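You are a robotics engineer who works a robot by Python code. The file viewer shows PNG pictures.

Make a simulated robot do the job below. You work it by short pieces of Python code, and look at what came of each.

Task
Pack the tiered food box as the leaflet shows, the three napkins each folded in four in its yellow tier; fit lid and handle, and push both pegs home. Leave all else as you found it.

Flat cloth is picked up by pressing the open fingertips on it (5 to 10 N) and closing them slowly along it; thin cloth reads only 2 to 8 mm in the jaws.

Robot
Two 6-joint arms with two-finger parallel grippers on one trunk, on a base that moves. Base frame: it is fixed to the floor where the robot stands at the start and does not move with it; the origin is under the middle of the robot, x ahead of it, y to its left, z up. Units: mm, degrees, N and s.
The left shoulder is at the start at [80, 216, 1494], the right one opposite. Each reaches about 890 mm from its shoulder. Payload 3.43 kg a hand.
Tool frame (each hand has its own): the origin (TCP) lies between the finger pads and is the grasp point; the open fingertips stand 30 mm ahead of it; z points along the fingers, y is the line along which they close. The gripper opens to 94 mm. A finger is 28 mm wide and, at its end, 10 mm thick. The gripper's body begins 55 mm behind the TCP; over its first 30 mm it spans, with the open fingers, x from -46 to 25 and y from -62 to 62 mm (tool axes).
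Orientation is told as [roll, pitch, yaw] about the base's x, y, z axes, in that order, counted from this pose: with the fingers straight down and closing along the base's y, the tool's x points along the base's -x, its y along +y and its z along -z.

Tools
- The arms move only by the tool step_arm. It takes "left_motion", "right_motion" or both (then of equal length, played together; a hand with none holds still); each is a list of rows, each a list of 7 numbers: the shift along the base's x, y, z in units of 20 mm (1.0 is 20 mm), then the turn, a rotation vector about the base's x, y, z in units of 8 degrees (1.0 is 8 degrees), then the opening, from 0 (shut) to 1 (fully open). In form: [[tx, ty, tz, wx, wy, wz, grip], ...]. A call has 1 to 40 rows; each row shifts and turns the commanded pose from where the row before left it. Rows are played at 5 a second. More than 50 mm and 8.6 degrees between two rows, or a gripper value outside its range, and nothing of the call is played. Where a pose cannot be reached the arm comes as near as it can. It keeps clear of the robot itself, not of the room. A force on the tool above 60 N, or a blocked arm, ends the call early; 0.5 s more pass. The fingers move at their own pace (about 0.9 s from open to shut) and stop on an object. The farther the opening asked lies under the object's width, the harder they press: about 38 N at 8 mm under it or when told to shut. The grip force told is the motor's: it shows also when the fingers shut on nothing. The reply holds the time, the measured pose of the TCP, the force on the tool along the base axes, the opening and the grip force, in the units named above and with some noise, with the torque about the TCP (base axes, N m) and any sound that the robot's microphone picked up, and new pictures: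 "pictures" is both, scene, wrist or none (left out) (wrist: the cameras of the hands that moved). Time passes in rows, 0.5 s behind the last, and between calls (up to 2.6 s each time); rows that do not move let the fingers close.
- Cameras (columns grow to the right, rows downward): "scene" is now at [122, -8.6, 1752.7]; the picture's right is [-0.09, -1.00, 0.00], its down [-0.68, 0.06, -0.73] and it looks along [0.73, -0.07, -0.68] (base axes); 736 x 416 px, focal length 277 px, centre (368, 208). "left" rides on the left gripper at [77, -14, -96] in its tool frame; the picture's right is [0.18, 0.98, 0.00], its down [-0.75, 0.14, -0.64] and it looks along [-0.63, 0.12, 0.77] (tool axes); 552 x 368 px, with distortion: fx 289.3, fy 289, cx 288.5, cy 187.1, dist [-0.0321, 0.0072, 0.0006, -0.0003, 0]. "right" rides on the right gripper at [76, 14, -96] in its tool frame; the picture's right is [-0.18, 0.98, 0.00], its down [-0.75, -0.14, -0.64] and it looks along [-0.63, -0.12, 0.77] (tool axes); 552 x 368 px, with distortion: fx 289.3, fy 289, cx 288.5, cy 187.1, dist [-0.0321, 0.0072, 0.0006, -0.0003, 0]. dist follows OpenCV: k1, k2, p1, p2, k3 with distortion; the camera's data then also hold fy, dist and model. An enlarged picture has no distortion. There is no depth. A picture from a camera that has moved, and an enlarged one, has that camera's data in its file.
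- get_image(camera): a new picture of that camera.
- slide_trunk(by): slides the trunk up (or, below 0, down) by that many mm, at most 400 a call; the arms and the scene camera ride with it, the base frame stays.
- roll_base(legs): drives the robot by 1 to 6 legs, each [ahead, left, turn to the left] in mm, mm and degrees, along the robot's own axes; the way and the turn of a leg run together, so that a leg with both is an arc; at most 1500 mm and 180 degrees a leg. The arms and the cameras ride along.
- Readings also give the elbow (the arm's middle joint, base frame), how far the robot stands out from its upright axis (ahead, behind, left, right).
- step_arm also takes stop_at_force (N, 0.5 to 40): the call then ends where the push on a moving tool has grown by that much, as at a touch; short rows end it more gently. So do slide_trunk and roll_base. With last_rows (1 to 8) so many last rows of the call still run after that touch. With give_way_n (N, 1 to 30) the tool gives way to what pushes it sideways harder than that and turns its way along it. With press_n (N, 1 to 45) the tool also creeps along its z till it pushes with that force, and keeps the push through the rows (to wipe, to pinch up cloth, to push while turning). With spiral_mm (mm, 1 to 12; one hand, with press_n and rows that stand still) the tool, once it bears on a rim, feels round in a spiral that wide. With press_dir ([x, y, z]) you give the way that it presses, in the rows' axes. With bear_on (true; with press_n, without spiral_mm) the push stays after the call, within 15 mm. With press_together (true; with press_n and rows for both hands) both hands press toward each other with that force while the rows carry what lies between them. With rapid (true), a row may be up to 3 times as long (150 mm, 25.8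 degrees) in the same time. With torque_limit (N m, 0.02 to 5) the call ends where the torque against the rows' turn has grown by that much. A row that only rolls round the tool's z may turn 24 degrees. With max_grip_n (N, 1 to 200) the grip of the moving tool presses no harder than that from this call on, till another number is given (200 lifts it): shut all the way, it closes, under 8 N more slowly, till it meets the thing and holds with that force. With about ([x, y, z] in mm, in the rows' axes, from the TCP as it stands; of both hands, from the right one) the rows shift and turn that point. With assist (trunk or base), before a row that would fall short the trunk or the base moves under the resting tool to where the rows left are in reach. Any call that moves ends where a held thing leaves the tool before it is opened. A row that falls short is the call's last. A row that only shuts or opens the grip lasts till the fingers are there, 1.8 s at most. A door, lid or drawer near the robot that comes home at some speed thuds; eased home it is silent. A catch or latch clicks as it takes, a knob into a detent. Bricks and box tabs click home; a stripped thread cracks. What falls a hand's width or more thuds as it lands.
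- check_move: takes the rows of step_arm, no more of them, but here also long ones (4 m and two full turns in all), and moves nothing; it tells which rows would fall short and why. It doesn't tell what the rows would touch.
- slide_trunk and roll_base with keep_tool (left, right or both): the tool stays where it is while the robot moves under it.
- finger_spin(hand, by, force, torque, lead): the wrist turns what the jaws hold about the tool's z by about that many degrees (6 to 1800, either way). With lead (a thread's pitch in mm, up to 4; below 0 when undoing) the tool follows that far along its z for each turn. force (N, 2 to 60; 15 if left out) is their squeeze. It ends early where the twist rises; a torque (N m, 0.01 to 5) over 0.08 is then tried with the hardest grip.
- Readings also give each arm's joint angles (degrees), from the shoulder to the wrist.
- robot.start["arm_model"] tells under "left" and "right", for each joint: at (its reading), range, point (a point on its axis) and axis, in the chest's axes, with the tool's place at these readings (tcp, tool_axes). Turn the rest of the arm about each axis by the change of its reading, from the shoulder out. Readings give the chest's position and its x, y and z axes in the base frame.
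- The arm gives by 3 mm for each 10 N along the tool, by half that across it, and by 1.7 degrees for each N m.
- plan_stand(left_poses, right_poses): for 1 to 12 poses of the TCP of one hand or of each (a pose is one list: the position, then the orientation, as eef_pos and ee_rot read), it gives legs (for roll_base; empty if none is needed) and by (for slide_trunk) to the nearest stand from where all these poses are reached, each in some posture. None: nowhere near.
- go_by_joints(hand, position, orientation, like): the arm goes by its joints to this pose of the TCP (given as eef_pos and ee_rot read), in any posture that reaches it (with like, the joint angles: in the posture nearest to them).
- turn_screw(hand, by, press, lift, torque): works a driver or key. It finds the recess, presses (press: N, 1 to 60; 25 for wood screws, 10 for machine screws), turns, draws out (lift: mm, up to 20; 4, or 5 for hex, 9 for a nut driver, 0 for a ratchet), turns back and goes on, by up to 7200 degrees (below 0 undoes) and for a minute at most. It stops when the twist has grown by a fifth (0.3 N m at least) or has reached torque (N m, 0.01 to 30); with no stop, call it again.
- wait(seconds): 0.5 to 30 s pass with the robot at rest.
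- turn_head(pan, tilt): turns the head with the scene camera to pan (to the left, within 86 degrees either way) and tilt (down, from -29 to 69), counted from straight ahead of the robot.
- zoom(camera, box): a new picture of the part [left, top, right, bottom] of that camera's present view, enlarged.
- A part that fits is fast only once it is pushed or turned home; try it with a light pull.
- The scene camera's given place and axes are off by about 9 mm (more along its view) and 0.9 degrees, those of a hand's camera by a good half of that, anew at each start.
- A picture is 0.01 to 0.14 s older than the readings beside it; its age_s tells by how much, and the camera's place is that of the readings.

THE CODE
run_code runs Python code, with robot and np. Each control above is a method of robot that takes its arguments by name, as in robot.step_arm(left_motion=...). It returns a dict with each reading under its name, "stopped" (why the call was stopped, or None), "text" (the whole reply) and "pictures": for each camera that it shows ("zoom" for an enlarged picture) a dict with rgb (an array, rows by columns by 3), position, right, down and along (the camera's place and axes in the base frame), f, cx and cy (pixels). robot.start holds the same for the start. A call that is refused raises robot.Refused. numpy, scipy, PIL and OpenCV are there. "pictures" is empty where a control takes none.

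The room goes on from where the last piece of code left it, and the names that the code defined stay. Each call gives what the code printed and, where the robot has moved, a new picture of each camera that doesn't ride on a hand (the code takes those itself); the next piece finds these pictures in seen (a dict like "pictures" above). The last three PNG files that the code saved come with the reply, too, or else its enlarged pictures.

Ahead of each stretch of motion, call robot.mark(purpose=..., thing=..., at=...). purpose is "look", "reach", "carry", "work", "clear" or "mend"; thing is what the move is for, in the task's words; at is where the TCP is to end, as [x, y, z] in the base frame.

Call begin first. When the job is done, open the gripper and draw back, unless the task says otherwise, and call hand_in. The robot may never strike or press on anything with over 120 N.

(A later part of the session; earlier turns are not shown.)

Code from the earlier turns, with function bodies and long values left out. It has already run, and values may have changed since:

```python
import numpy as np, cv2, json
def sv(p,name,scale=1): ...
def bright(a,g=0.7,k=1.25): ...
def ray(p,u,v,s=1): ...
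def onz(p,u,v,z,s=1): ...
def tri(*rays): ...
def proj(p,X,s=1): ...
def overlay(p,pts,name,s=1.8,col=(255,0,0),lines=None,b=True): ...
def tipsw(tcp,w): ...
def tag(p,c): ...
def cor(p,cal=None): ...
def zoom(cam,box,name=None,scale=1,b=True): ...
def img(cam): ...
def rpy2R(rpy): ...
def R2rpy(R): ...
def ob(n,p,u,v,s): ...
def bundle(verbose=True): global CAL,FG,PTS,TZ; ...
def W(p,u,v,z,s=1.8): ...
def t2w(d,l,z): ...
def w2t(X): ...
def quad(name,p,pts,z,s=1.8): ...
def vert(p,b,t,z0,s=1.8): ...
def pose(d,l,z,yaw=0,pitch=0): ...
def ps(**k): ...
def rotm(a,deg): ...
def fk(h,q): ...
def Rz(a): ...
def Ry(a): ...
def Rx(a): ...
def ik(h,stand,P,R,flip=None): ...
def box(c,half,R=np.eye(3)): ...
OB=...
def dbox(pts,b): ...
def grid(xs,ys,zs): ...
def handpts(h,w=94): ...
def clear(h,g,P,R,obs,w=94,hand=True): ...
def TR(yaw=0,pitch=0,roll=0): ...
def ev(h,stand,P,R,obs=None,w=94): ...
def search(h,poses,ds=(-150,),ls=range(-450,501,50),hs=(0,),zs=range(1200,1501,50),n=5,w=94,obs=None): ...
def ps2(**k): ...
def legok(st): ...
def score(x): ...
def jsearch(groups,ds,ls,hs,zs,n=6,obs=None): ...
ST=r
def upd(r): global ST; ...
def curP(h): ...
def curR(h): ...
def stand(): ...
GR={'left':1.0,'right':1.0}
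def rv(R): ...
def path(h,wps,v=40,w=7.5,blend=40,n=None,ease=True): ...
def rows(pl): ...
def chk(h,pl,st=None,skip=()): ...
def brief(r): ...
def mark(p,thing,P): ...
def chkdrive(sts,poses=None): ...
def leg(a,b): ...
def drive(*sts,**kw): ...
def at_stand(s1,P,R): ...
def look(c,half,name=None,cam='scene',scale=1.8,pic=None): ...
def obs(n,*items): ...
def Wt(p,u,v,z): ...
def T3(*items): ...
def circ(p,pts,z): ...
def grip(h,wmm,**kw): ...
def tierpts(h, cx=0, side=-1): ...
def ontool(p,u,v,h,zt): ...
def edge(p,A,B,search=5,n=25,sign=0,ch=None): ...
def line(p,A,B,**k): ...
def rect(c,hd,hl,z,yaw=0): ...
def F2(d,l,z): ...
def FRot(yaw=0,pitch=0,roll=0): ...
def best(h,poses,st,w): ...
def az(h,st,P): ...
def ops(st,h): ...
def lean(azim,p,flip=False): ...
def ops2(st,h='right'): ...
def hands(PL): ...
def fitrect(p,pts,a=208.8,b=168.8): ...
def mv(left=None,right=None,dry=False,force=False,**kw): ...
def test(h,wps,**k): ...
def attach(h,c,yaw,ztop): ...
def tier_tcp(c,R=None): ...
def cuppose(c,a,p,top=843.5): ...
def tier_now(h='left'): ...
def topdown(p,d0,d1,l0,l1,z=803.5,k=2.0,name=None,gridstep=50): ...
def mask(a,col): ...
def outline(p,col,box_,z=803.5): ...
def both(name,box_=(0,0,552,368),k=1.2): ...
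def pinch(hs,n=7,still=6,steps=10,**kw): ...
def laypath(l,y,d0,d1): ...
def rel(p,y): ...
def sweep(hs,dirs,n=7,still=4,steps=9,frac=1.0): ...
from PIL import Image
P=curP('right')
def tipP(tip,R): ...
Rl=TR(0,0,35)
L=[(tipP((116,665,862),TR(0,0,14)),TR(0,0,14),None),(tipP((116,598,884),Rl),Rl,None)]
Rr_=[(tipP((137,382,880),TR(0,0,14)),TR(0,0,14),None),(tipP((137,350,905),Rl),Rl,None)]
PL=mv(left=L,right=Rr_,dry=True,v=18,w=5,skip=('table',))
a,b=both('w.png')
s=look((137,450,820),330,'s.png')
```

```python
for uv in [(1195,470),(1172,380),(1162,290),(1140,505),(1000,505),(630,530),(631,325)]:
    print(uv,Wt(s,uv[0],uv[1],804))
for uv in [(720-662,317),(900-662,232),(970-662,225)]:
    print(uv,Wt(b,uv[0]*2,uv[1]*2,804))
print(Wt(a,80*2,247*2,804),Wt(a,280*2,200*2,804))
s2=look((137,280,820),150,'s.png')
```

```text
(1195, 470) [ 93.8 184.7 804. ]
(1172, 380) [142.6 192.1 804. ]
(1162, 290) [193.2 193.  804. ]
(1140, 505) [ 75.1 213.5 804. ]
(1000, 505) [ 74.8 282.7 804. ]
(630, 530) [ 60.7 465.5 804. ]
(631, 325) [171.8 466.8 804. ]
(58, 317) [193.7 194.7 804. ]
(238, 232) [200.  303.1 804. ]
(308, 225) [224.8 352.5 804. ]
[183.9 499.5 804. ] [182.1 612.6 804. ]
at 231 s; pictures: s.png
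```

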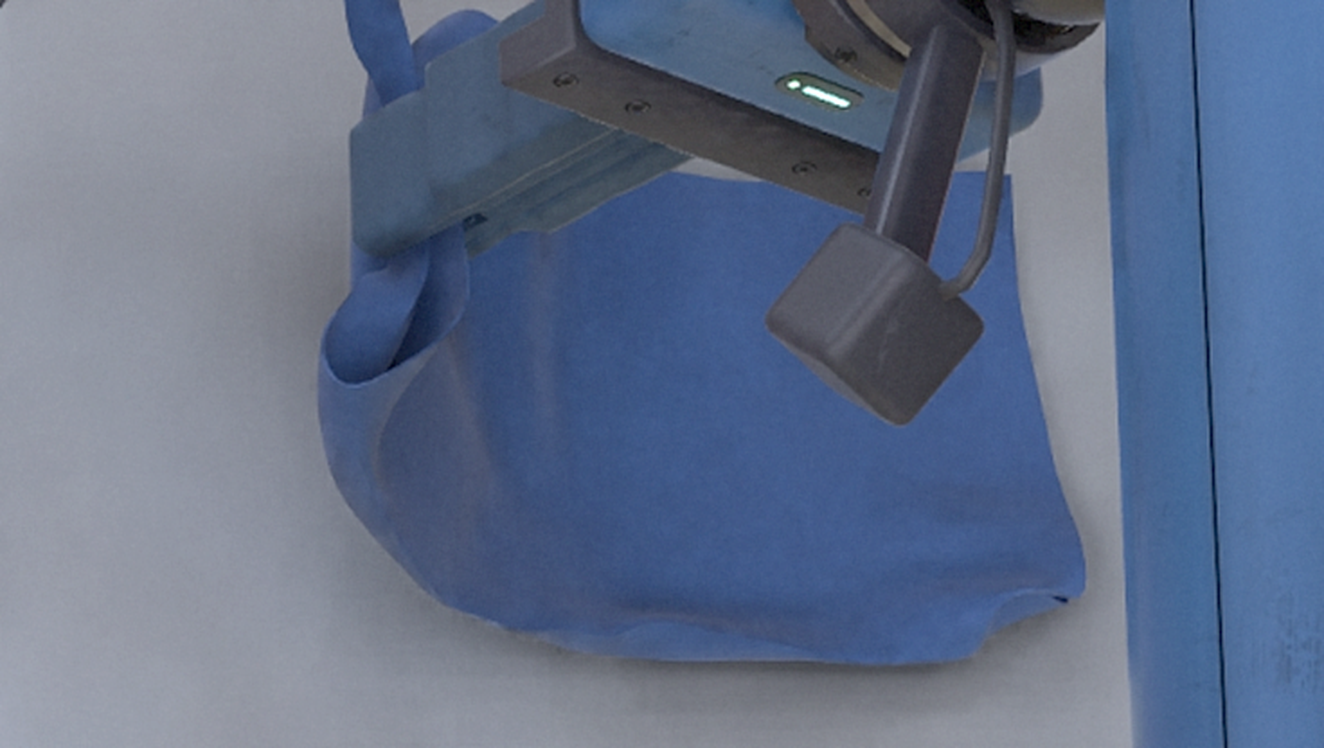

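```python
L=[(tipP((116,545,858),TR(0,0,35)),TR(0,0,35),None),(tipP((116,508,826),TR(0,0,32)),TR(0,0,32),None),(tipP((116,500,813),TR(0,0,30)),TR(0,0,30),None,8)]
Rr_=[(tipP((137,285,868),TR(0,0,27)),TR(0,0,27),None),(tipP((137,236,828),TR(0,0,17)),TR(0,0,17),None),(tipP((137,226,812),TR(0,0,14)),TR(0,0,14),None,8)]
PL=mv(left=L,right=Rr_,dry=True,v=18,w=5,skip=('table',)); print(hands(PL))
mv(left=L,right=Rr_,v=18,w=5,skip=('table',),quiet=True)
a,b=both('w.png')
s=look((137,420,820),280,'s.png')
```

```text
left rows 11 clear (232, 'leaf', 10) margin 6 D 622 qend [-36.0, 17.0, 0.0, 62.0, -24.0, -98.0, 38.0]
right rows 11 clear (25, 'leaf', 10) margin 18 D 562 qend [7.0, 5.0, 0.0, 82.0, 14.0, -90.0, -8.0]
every row is in reach
(97, 0)
t234 
 l P[115.5 484.5 838.5] rot[30.2  0.  -0.1] F[-0.7  0.2 -0.4] T[-0.02, 0.01, -0.22] w3.0 g6
 r P[136.9 218.9 840.1] rot[14.2 -0.1  0.3] F[-0.7  1.8  1.9] T[-0.31, 0.05, -0.01] w3.0 g38
 stand [-324.3  436.8   -0.5 1447.5] ["left joints allow a turn about the tool's z of: [210.0, -130.0]", "right joints allow a turn about the tool's z of: [180.0, -160.0]"]
at 234 s; pictures: scene, w.png, s.png
```

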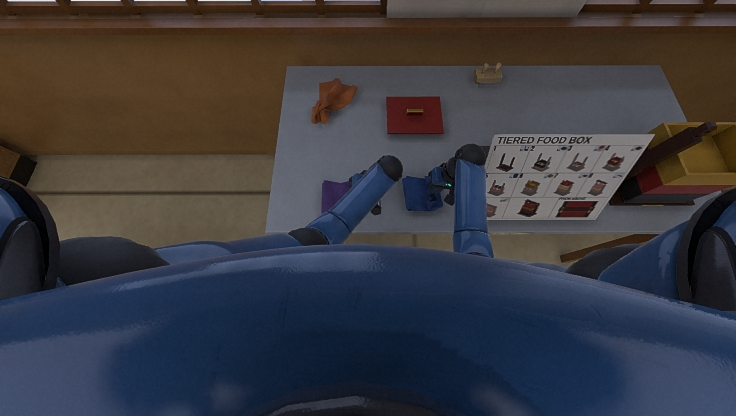

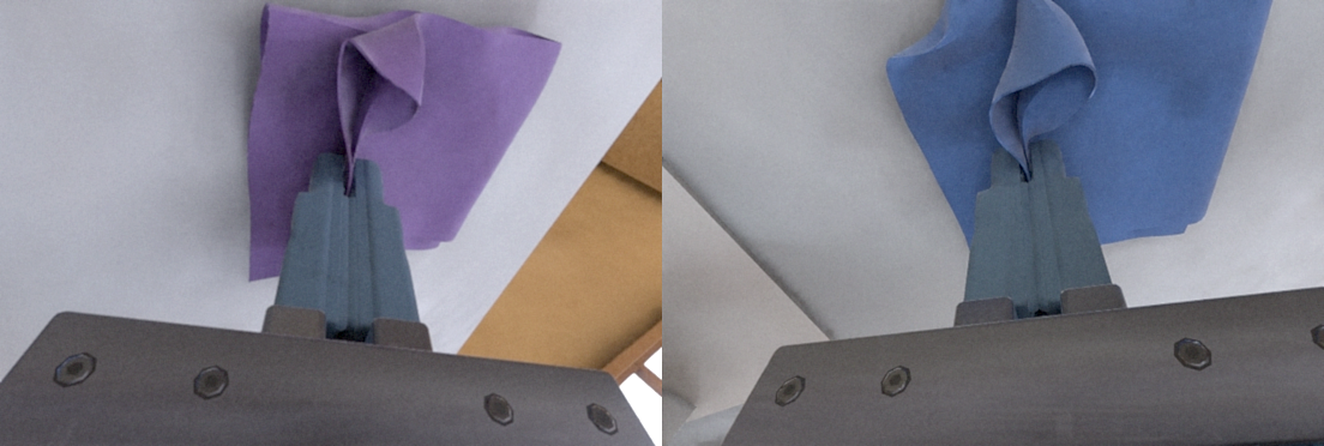

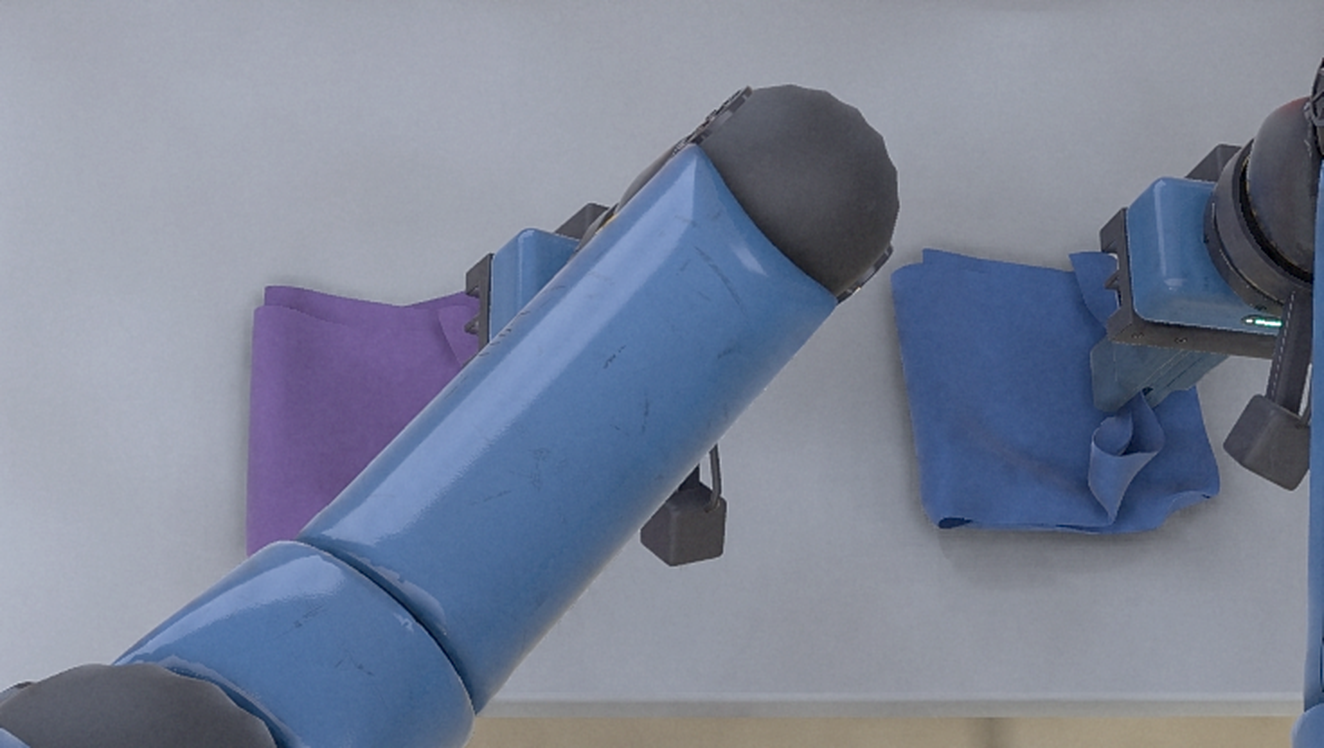

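```python
def brush(d,l,ro,zt=811):
    return [(tipP((d,l-2,zt+2),TR(0,0,ro*0.9)),TR(0,0,ro*0.9),9,1.5),(tipP((d,l-12,zt+2),TR(0,0,ro*0.5)),TR(0,0,ro*0.5),20,4),(tipP((d,l-42,zt),TR(0)),TR(0),22,9),((d,l-44,870),TR(0),26,14)]
L=brush(116,500,30); Rr_=brush(137,226,14)
PL=mv(left=L,right=Rr_,dry=True,v=18,w=5,blend=6,skip=('table',)); print(hands(PL))
mv(left=L,right=Rr_,v=18,w=5,blend=6,skip=('table',),quiet=True)
a,b=both('w.png')
s=look((137,420,820),280,'s.png')
```

```text
left rows 10 clear (231, 'leaf', 0) margin 17 D 622 qend [-28.0, 8.0, 0.0, 85.0, 0.0, -93.0, 29.0]
right rows 10 clear (23, 'leaf', 9) margin 21 D 563 qend [5.0, 5.0, 0.0, 89.0, -0.0, -94.0, -6.0]
every row is in reach
(106, 0)
t236 
 l P[115.5 456.8 870. ] rot[ 0.   0.  -0.1] F[-0.5  0.7 -2.2] T[-0.19, 0.05, -0.24] w24.8 g0
 r P[136.6 182.  870.7] rot[ 0.2  0.1 -0.2] F[ 0.4  1.2 -1.3] T[-0.12, -0.04, -0.16] w24.8 g0
 stand [-324.4  436.9   -0.5 1447.5] ["left joints allow a turn about the tool's z of: [200.0, -140.0]", "right joints allow a turn about the tool's z of: [170.0, -160.0]"]
at 236 s; pictures: scene, w.png, s.png
```

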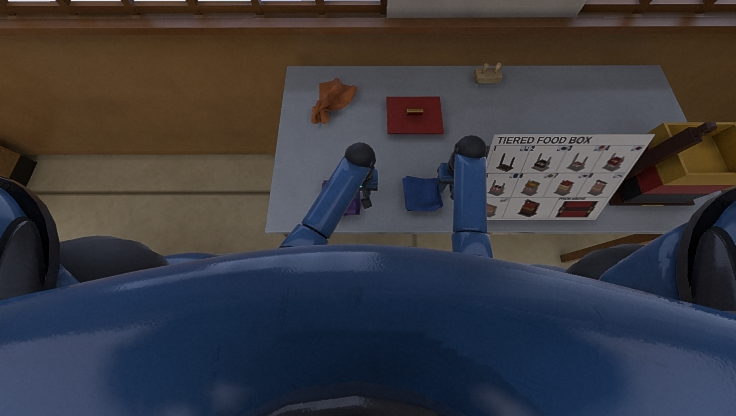

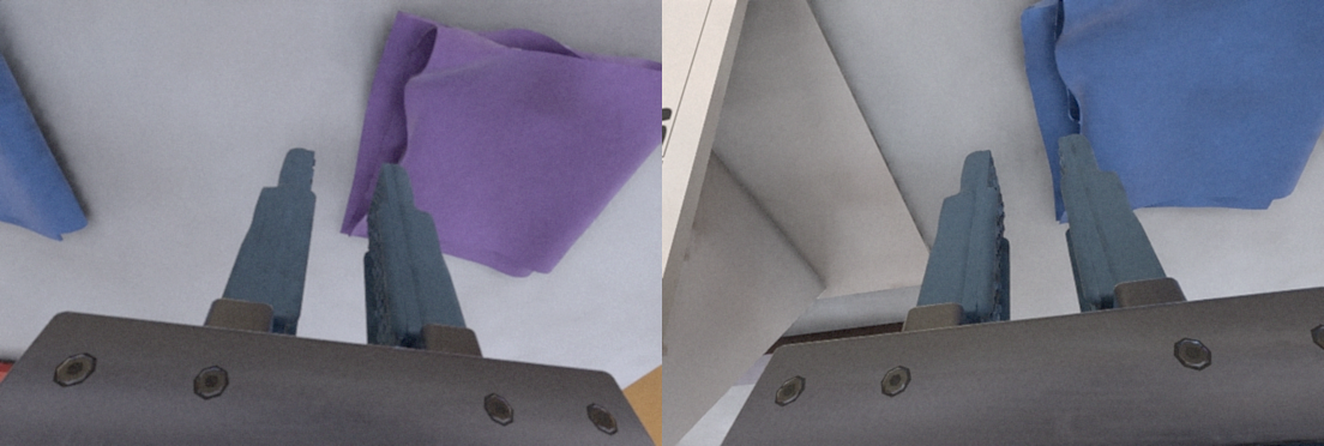

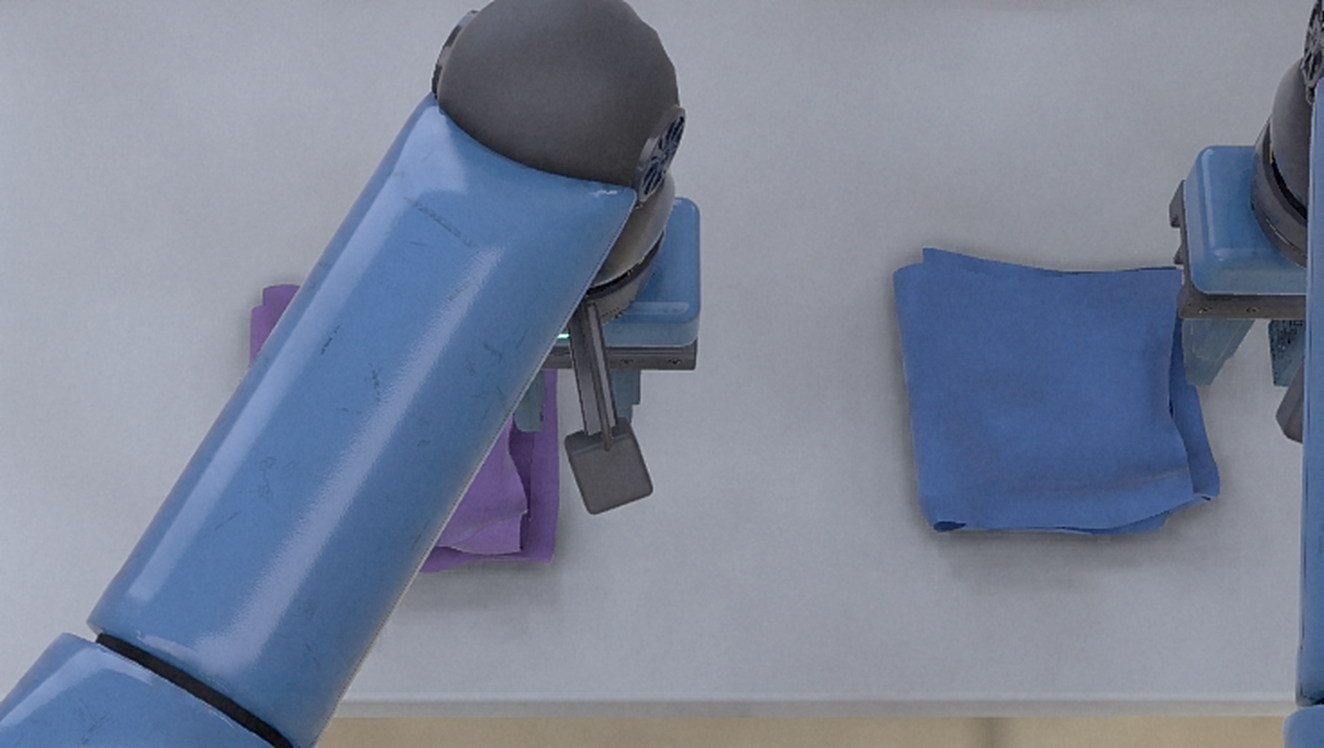

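```python
A=topdown(a,20,240,420,660,z=806,k=2.6,name='t1.png'); B=topdown(s,20,240,140,380,z=806,k=2.6,name='t2.png')
im=np.hstack([np.array(Image.open('t1.png')),np.array(Image.open('t2.png'))]); Image.fromarray(im).save('t.png')
import os; os.remove('t1.png'); os.remove('t2.png')
```

```text
at 236 s; pictures: t.png
```

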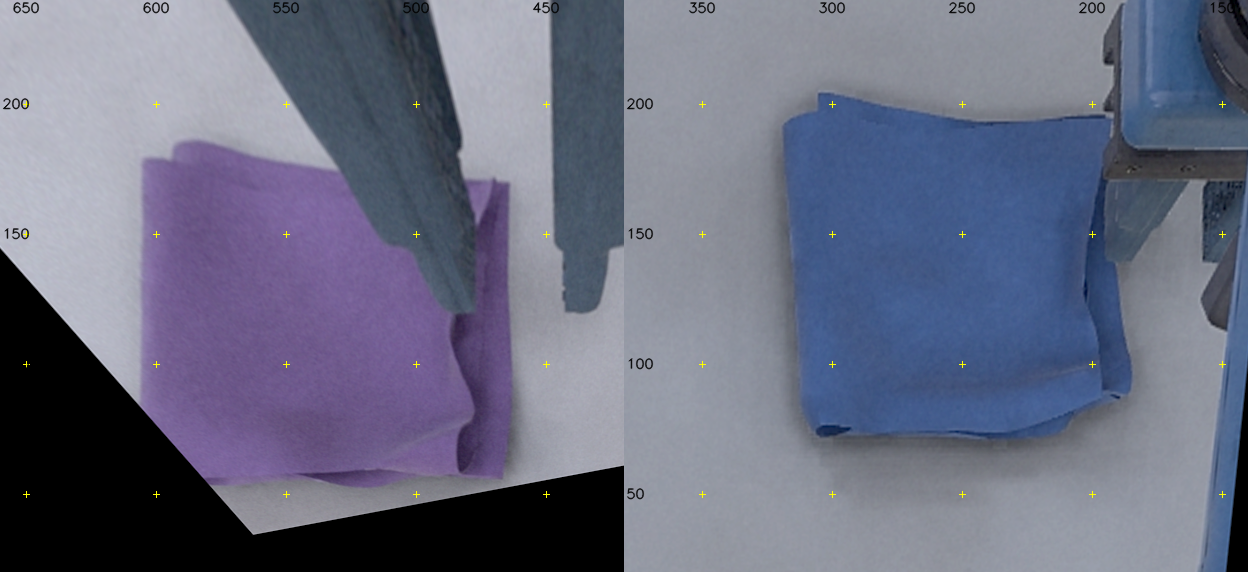

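```python
print({k:v for k,v in OB.items()})
def layposes(lo=-18):
    out=[]
    for d,z,pi in [(-110,1070,15),(-45,1048,8),(10,1005,2),(48,968,0)]:
        R=FRot(-90,pi); out.append((tipP(F2(d,lo,z),R),R))
    return out
obs_={k:v for k,v in OB.items() if k!='black'}
G=[[('L%d'%i,'left',P,R,10)] for i,(P,R) in enumerate(layposes())]+[[('R%d'%i,'right',P,R,10)] for i,(P,R) in enumerate(layposes())]
o=jsearch(G,range(-480,-299,30),(-560,-535,-510),(0,),(1350,1400,1450,1500),n=8,obs=obs_)
```

```text
{'leaf': (array([ 120., -103.,  935.]), array([  3., 212., 150.]), array([[ 0.9,  0. ,  0.5],
       [ 0. ,  1. ,  0. ],
       [-0.5,  0. ,  0.9]])), 'leafback': (array([ 190., -103.,  870.]), array([ 25., 135.,  70.]), array([[1., 0., 0.],
       [0., 1., 0.],
       [0., 0., 1.]])), 'postL': (array([ 186.6, -398.5,  940. ]), array([ 21.,  10., 138.]), array([[ 1., -0.,  0.],
       [ 0.,  1.,  0.],
       [ 0.,  0.,  1.]])), 'postR': (array([ 188. , -636.5,  940. ]), array([ 21.,  10., 138.]), array([[ 1., -0.,  0.],
       [ 0.,  1.,  0.],
       [ 0.,  0.,  1.]])), 'table': (array([360. ,   0. , 782.5]), array([362., 780.,  20.]), array([[1., 0., 0.],
       [0., 1., 0.],
       [0., 0., 1.]])), 'wall': (array([ 850.,    0., 1000.]), array([  50., 3000., 1000.]), array([[1., 0., 0.],
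       [0., 1., 0.],
       [0., 0., 1.]])), 'tenL': (array([ 186.6, -398.5, 1098. ]), array([11.,  9., 22.]), array([[ 1., -0.,  0.],
       [ 0.,  1.,  0.],
       [ 0.,  0.,  1.]])), 'tenR': (array([ 188. , -636.5, 1098. ]), array([11.,  9., 22.]), array([[ 1., -0.,  0.],
       [ 0.,  1.,  0.],
       [ 0.,  0.,  1.]])), 'black': (array([ 188.3, -517.9,  910. ]), array([ 84.5, 104.5, 104.5]), array([[ 1., -0.,  0.],
       [ 0.,  1.,  0.],
       [ 0.,  0.,  1.]]))}
   (12, (-390, -560, 0, 1500), [('L0', 96, 'tenR', 4, 431), ('L1', 49, 'tenR', 6, 512), ('L2', 27, 'tenL', 14, 596), ('L3', 30, 'tenL', 26, 651), ('R0', 96, 'tenR', 5, 454), ('R1', 49, 'tenR', 8, 532), ('R2', 28, 'tenL', 17, 613), ('R3', 43, 'postL', 31, 667)])
   (12, (-390, -535, 0, 1500), [('L0', 96, 'tenR', 4, 443), ('L1', 49, 'tenR', 7, 522), ('L2', 27, 'tenL', 16, 604), ('L3', 30, 'tenL', 28, 659), ('R0', 96, 'tenR', 4, 441), ('R1', 49, 'tenR', 7, 521), ('R2', 28, 'tenL', 16, 603), ('R3', 43, 'postL', 28, 658)])
   (12, (-390, -510, 0, 1500), [('L0', 96, 'tenR', 5, 455), ('L1', 49, 'tenR', 8, 533), ('L2', 27, 'tenL', 17, 613), ('L3', 30, 'tenL', 31, 667), ('R0', 96, 'tenR', 4, 429), ('R1', 49, 'tenR', 6, 511), ('R2', 28, 'tenL', 14, 595), ('R3', 43, 'postL', 26, 650)])
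   (9, (-360, -535, 0, 1500), [('L0', 96, 'tenR', 3, 421), ('L1', 49, 'tenR', 5, 498), ('L2', 27, 'tenL', 12, 579), ('L3', 30, 'tenL', 23, 634), ('R0', 96, 'tenR', 3, 419), ('R1', 49, 'tenR', 5, 497), ('R2', 28, 'tenL', 12, 579), ('R3', 43, 'postL', 23, 633)])
   (9, (-360, -510, 0, 1500), [('L0', 96, 'tenR', 3, 434), ('L1', 49, 'tenR', 5, 509), ('L2', 27, 'tenL', 14, 589), ('L3', 30, 'tenL', 24, 643), ('R0', 96, 'tenR', 3, 407), ('R1', 49, 'tenR', 4, 487), ('R2', 28, 'tenL', 11, 570), ('R3', 43, 'postL', 21, 625)])
   (6, (-360, -560, 0, 1500), [('L0', 96, 'tenR', 2, 408), ('L1', 49, 'tenR', 4, 488), ('L2', 27, 'tenL', 11, 571), ('L3', 30, 'tenL', 21, 626), ('R0', 96, 'tenR', 3, 432), ('R1', 49, 'tenR', 5, 508), ('R2', 28, 'tenL', 13, 589), ('R3', 43, 'postL', 24, 642)])
   (3, (-330, -560, 0, 1500), [('L0', 96, 'tenR', 1, 387), ('L1', 49, 'tenR', 2, 464), ('L2', 27, 'tenL', 9, 546), ('L3', 30, 'tenL', 17, 601), ('R0', 96, 'tenR', 2, 412), ('R1', 49, 'tenR', 3, 485), ('R2', 28, 'tenL', 11, 565), ('R3', 43, 'postL', 20, 618)])
   (3, (-330, -535, 0, 1500), [('L0', 96, 'tenR', 1, 400), ('L1', 49, 'tenR', 3, 475), ('L2', 27, 'tenL', 10, 555), ('L3', 30, 'tenL', 19, 610), ('R0', 96, 'tenR', 1, 398), ('R1', 49, 'tenR', 3, 474), ('R2', 28, 'tenL', 10, 555), ('R3', 43, 'postL', 19, 609)])
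at 236 s; pictures: none, as the robot has not moved
```

```python
mark('reach','folded purple and blue napkins',(118,595,833))
Rl=TR(0,0,-2.5); Rr=TR(-2.5,0,-2.5)
L=[((117,575,872),Rl,31),((118,596,858),Rl,31),((118,597,842),Rl,31,8)]
Rr_=[((135,285,872),Rr,31),((135,306,858),Rr,31),((135,307,842),Rr,31,8)]
mv(left=L,right=Rr_,v=30,blend=15,skip=('table',))
a,b=both('w.png',k=1.2)
```

```text
left rows 8 clear (298, 'leaf', 0) margin 21 D 552 qend [-7.0, 1.0, 0.0, 88.0, 2.0, -89.0, 7.0]
right rows 8 clear (23, 'leaf', 0) margin 20 D 562 qend [-15.0, 6.0, 0.0, 82.0, -2.0, -89.0, 17.0]
t238 
 l P[118.7 597.  841.8] rot[-2.6  0.1 -0.1] F[-0.  -0.2 -0.3] T[-0.12, 0.2, -0.17] w31.8 g0
 r P[135.4 307.3 842.1] rot[-2.9 -0.3 -2.5] F[0.2 0.8 0.2] T[-0.14, -0.03, 0.12] w31.8 g0
 stand [-324.6  437.2   -0.5 1447.5] ["left joints allow a turn about the tool's z of: [180.0, -160.0]", "right joints allow a turn about the tool's z of: [150.0, -180.0]"]
at 238 s; pictures: scene, w.png
```

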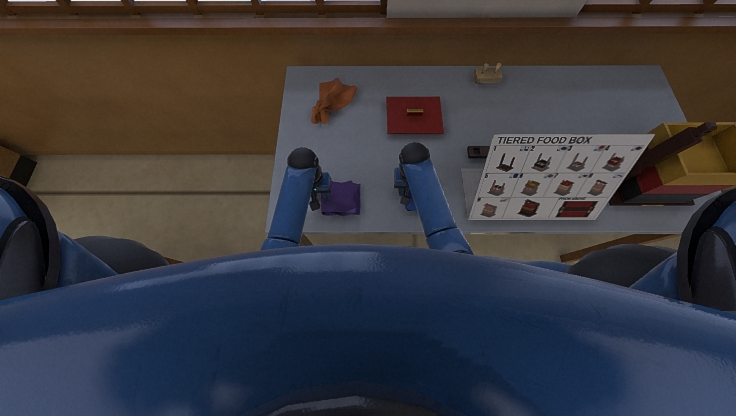

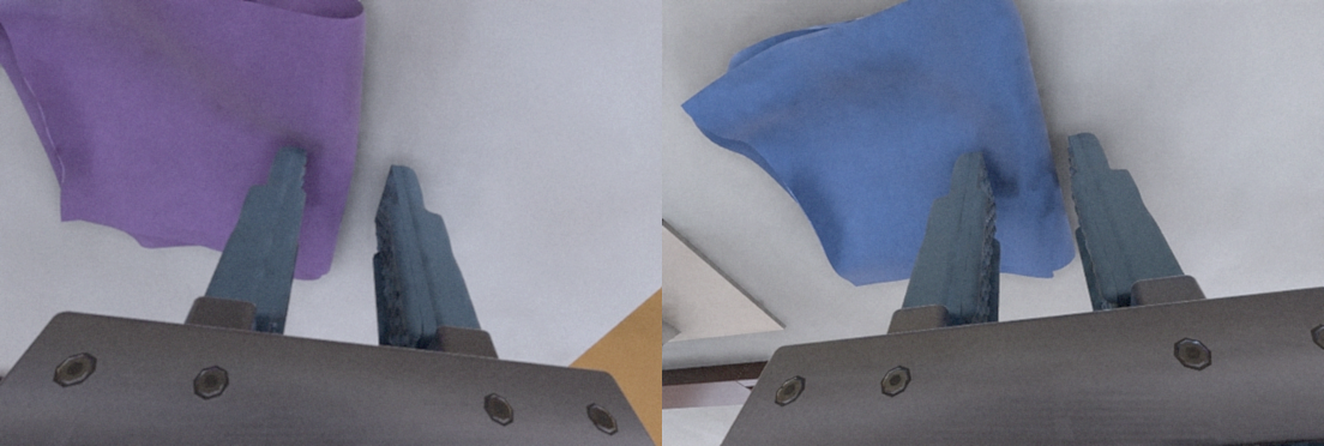

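```python
s=look((137,420,820),240,'s.png')
b=zoom('right',(0,0,414,276),'r.png',2.4)
print(Wt(a,358*2,100*2,805),Wt(a,345*2,215*2,805))
```

```text
[ 86.  594.8 805. ] [138.8 599.6 805. ]
at 238 s; pictures: s.png, r.png
```

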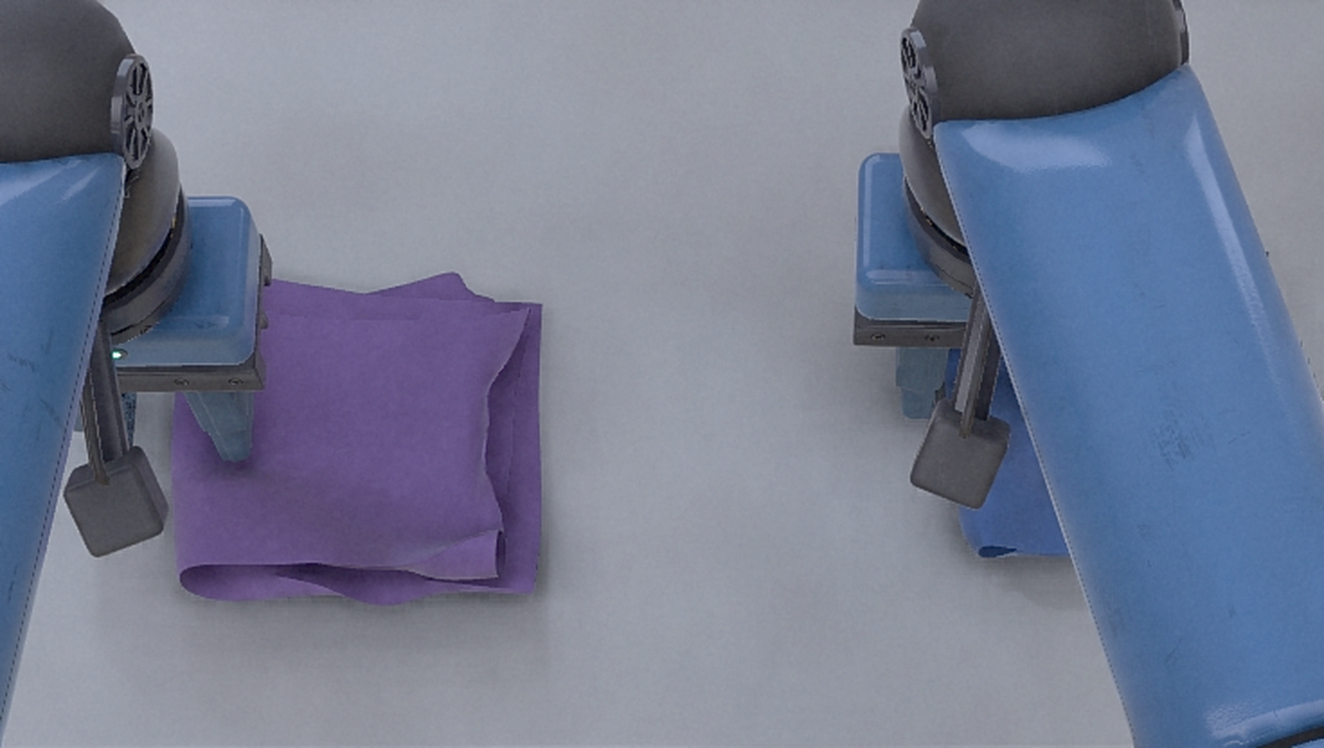

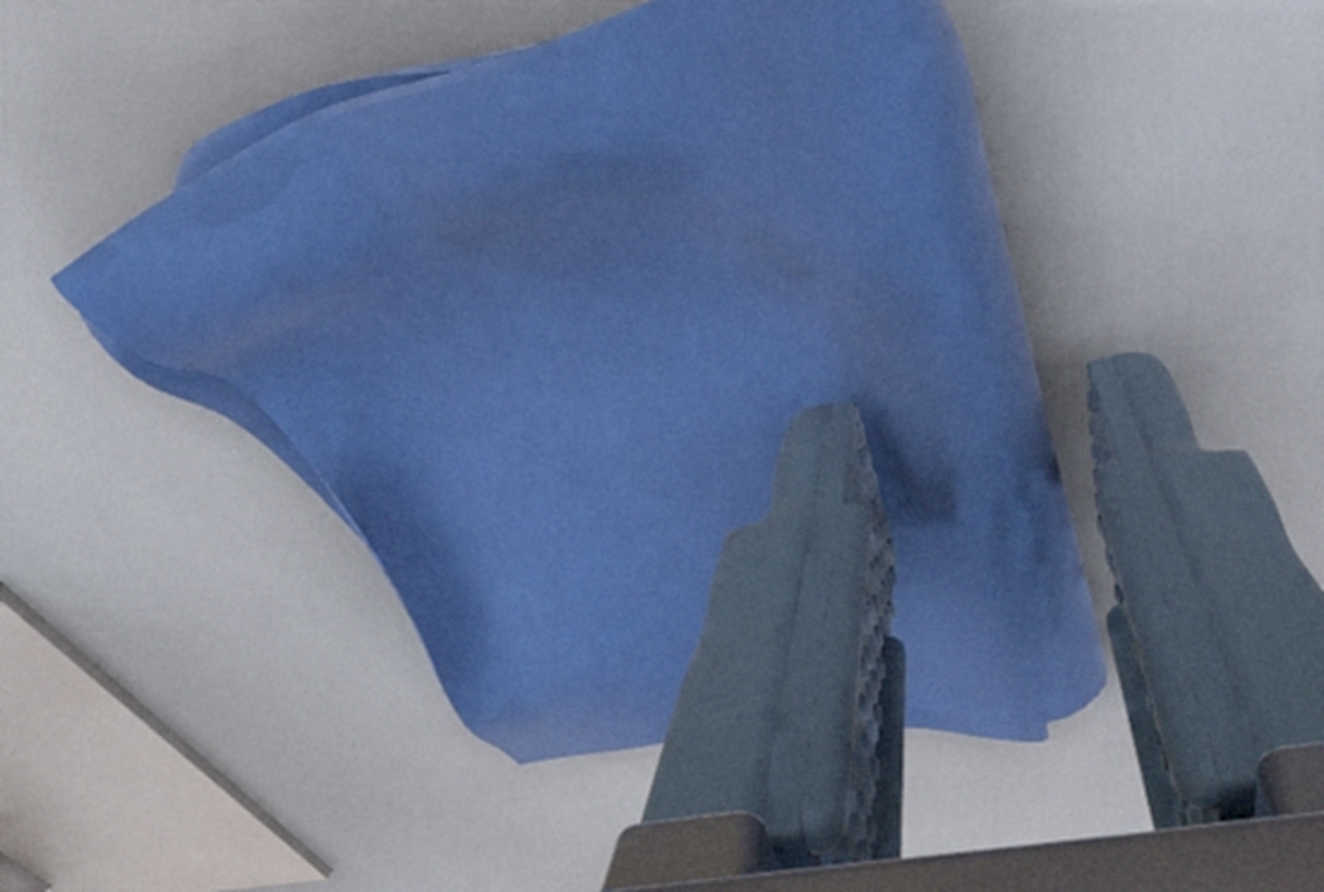

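```python
mv(left=[((118,592,840),None,None,5),((118,592,833.5),None,None,5)],right=[((135,306.5,840),None,None,5),((135,306.5,833.5),None,None,5)],skip=('table',),quiet=True,blend=3)
sweep(['left','right'],[(0,-1),(0,-1)],steps=7)
mark('carry','folded purple and blue napkins',F2(48,-18,998))
Pl,Pr=curP('left'),curP('right')
mv(left=[(Pl+[0,-6,30],TR(0),None,12)],right=[(Pr+[0,-6,30],TR(0),None,12)],skip=('table',),quiet=True)
a,b=both('w.png',k=1.2)
```

```text
t239 
 l P[117.6 591.3 834.1] rot[-2.6  0.1 -0.1] F[-0.7 -0.3 -0.5] T[-0.04, -0.0, -0.21] w31.8 g0
 r P[134.7 306.4 833.4] rot[-2.8 -0.3 -2.5] F[ 0.5  0.5 -0.1] T[-0.16, -0.11, 0.09] w31.8 g0
 stand [-324.6  437.    -0.5 1447.5] ["left joints allow a turn about the tool's z of: [180.0, -160.0]", "right joints allow a turn about the tool's z of: [150.0, -180.0]"]
t242 
 l P[118.4 577.6 832. ] rot[-2.8 -0.2  0.2] F[-1.1  1.7  6.2] T[-0.1, -0.08, -0.22] w9.2 g38
 r P[135.3 292.3 833. ] rot[-2.6 -0.5 -2.5] F[0.6 4.5 7.7] T[-0.33, 0.04, 0.0] w7.8 g16
 stand [-326.3  437.7   -0.5 1447.5] ["left joints allow a turn about the tool's z of: [180.0, -160.0]", "right joints allow a turn about the tool's z of: [150.0, -180.0]"]
t244 
 l P[118.2 570.4 858.2] rot[ 0.2  0.1 -0.2] F[ 1.4  0.8 -0.3] T[-0.12, 0.23, -0.21] w8.5 g38
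 r P[134.9 285.3 859.8] rot[-0.3  0.2 -0.1] F[ 0.5  1.1 -1.7] T[-0.19, 0.0, -0.25] w2.6 g38
 stand [-324.4  437.    -0.5 1447.5] ["left joints allow a turn about the tool's z of: [180.0, -160.0]", "right joints allow a turn about the tool's z of: [160.0, -180.0]"]
at 244 s; pictures: scene, w.png
```

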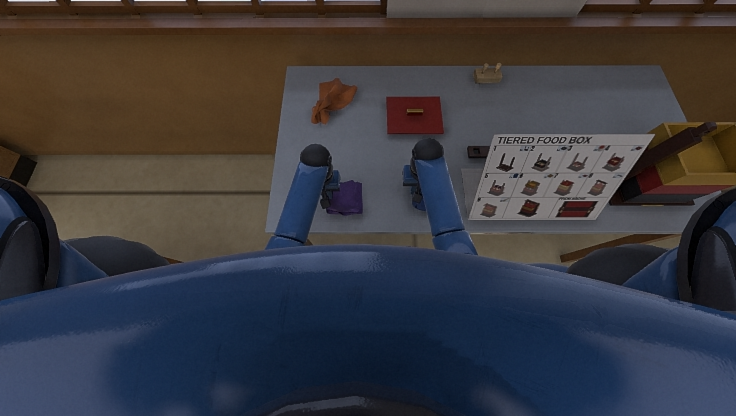

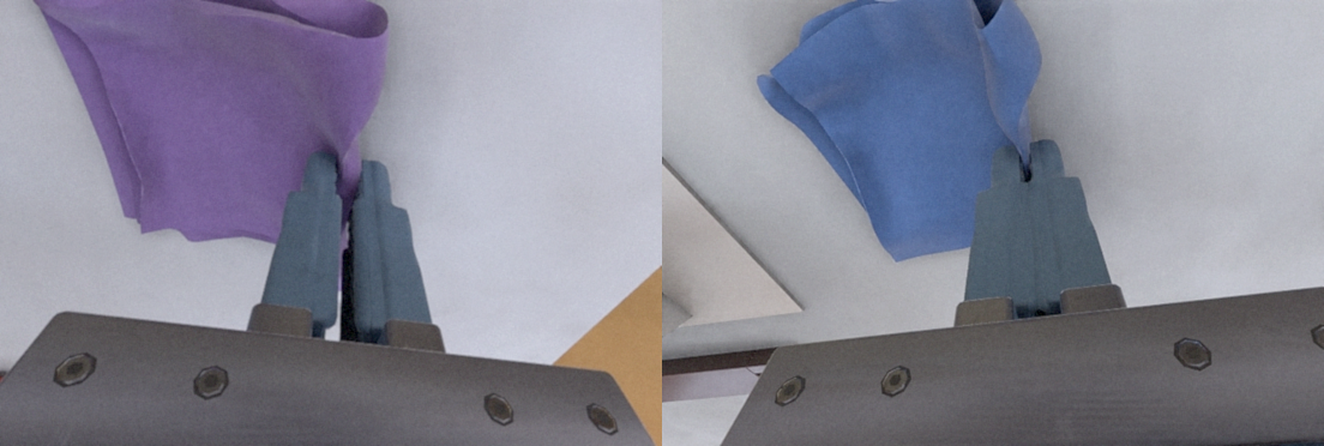

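```python
def layposes(lo=-18):
    out=[]
    for d,z,pi in [(-112,1066,26),(-50,1046,16),(8,1004,6),(48,968,0)]:
        R=FRot(-90,pi); out.append((tipP(F2(d,lo,z),R),R))
    return out
for st in [(-390,-525,0,1447),(-410,-525,0,1447),(-425,-525,0,1447)]:
    for h in('left','right'):
        print(st,h,[(lambda e:(e['c'],e['m'],e['D']) if e else None)(ev(h,st,P,R,obs_,10)) for P,R in layposes()])
S1=(-410,-525,0)
for h,l in(('left',-480),('right',-760)):
    for z in (1000,1040):
        for pi in (10,20):
            P,R=at_stand(S1,(-10,l,z),TR(-90,pi)); print(h,z,pi,P,ev(h,stand(),P,R,w=10))
```

```text
(-390, -525, 0, 1447) left [(112, 6, 401), (52, 4, 479), (27, 9, 572), (30, 19, 640)]
(-390, -525, 0, 1447) right [(112, 6, 388), (52, 4, 469), (27, 9, 564), (43, 17, 633)]
(-410, -525, 0, 1447) left [(112, 7, 416), (52, 6, 495), (27, 12, 589), (30, 23, 657)]
(-410, -525, 0, 1447) right [(112, 7, 403), (52, 5, 485), (27, 11, 581), (43, 21, 650)]
(-425, -525, 0, 1447) left [(112, 8, 427), (52, 7, 508), (27, 14, 602), (30, 27, 670)]
(-425, -525, 0, 1447) right [(112, 8, 415), (52, 7, 498), (27, 13, 594), (43, 25, 663)]
left 1000 10 [  76.   478.2 1000. ] {'q': [-31.0, -0.0, 0.0, 119.0, -5.0, -109.0, -61.0], 'm': 6, 'c': 194, 'k': 'table', 'D': 413}
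left 1000 20 [  76.   478.2 1000. ] {'q': [-34.0, -5.0, 0.0, 122.0, -11.0, -100.0, -59.0], 'm': 15, 'c': 190, 'k': 'table', 'D': 396}
left 1040 10 [  76.   478.2 1040. ] None
left 1040 20 [  76.   478.2 1040. ] {'q': [-34.0, -3.0, 0.0, 127.0, -12.0, -107.0, -61.0], 'm': 8, 'c': 230, 'k': 'table', 'D': 371}
right 1000 10 [  73.3  198.2 1000. ] {'q': [4.0, -8.0, 0.0, 126.0, 1.0, -108.0, 86.0], 'm': 7, 'c': 80, 'k': 'leaf', 'D': 376}
right 1000 20 [  73.3  198.2 1000. ] {'q': [4.0, -14.0, 0.0, 130.0, 2.0, -96.0, 86.0], 'm': 17, 'c': 92, 'k': 'leaf', 'D': 358}
right 1040 10 [  73.3  198.2 1040. ] None
right 1040 20 [  73.3  198.2 1040. ] {'q': [4.0, -11.0, 0.0, 135.0, 2.0, -104.0, 86.0], 'm': 11, 'c': 107, 'k': 'leaf', 'D': 330}
at 244 s; pictures: none, as the robot has not moved
```

```python
Pl,Pr=curP('left'),curP('right')
L=[(Pl+[0,-12,75],TR(-5),None),((105,550,990),TR(-35,8),None),((50,490,1040),TR(-90,26),None)]
Rr_=[(Pr+[0,-12,75],TR(-5),None),((110,262,990),TR(-35,8),None),((48,225,1040),TR(-90,26),None)]
PL=mv(left=L,right=Rr_,dry=True,v=28,w=7,skip=('table',)); print(hands(PL))
chkdrive([S1],{'left':(np.array([50,490,1040.]),TR(-90,26)),'right':(np.array([48,225,1040.]),TR(-90,26))})
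```

```text
left rows 17 clear (359, 'leaf', 17) margin 7 D 534 qend [-38.0, -10.0, 0.0, 133.0, -16.0, -101.0, -58.0]
right rows 17 clear (97, 'leaf', 6) margin 7 D 545 qend [-2.0, -20.0, 0.0, 140.0, -1.0, -95.0, 91.0]
every row is in reach
(110, 13)
left drive clear (122, 'black', 0, np.float64(0.93)) ends [ -36.1 -468.5 1040. ] [ 26.    0.  -89.5]
right drive clear (99, 'black', 0, np.float64(0.64)) ends [ -35.6 -733.5 1040. ] [ 26.    0.  -89.5]
at 244 s; pictures: scene
```

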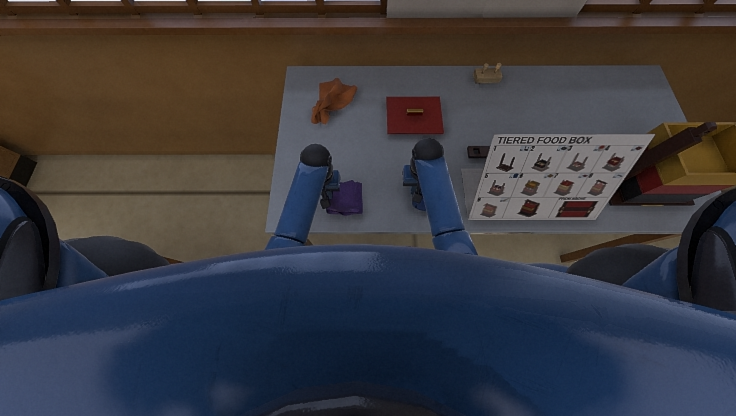

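```python
mv(left=L,right=Rr_,v=28,w=7,skip=('table',),quiet=True)
a,b=both('w.png',k=1.2)
s=look((60,360,950),260,'s.png')
```

```text
t248 
 l P[  49.4  490.  1040.3] rot[ 26.1  -0.1 -89.9] F[ 0.6  0.9 -0.5] T[-0.2, 0.01, -0.23] w8.1 g37
 r P[  48.3  225.1 1039.9] rot[ 26.4  -0.2 -89.7] F[ 0.2  1.5 -1.4] T[-0.29, -0.03, -0.05] w2.6 g38
 stand [-324.6  436.9   -0.5 1447.5] ["left joints allow a turn about the tool's z of: [110.0, -230.0]", "right joints allow a turn about the tool's z of: [80.0, -260.0]"]
at 250 s; pictures: scene, w.png, s.png
```

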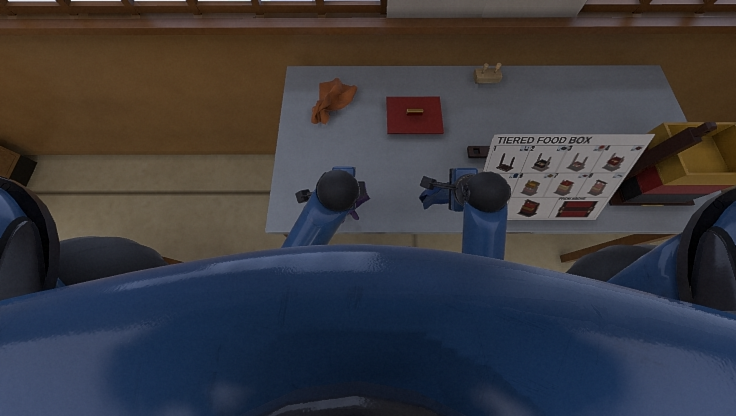

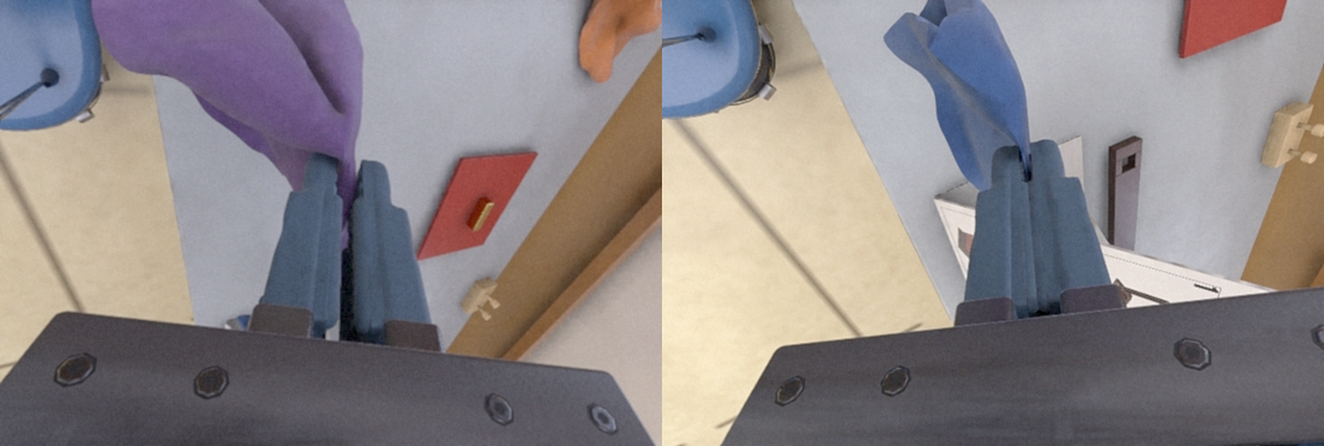

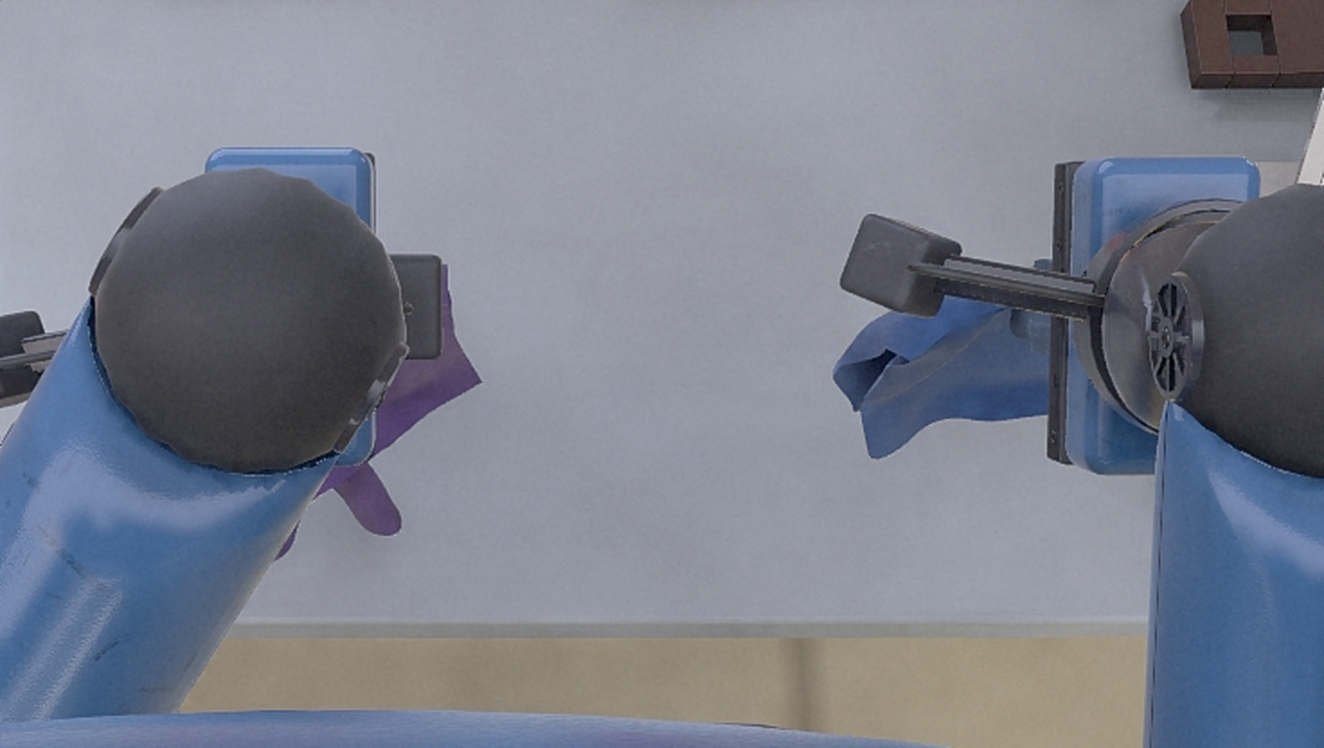

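```python
hL1=look((300,40,816),70,'h1.png'); hL2=look((300,0,816),110,'h2.png',cam='right')
drive(S1)
s=look(F2(-40,0,980),260,'s.png')
```

```text
t256 
 l P[ -36.3 -463.1 1040.3] rot[ 26.1  -0.1 -89.1] F[-0.2 -0.1 -0.4] T[-0.14, 0.01, -0.21] w8.1 g37
 r P[ -35.1 -728.2 1039.8] rot[ 26.4  -0.2 -88.9] F[-0.4  0.2 -1.9] T[-0.12, -0.19, 0.19] w2.6 g38
 stand [-410.2 -520.7    0.1 1447.5]
at 257 s; pictures: scene, h1.png, h2.png, s.png
```

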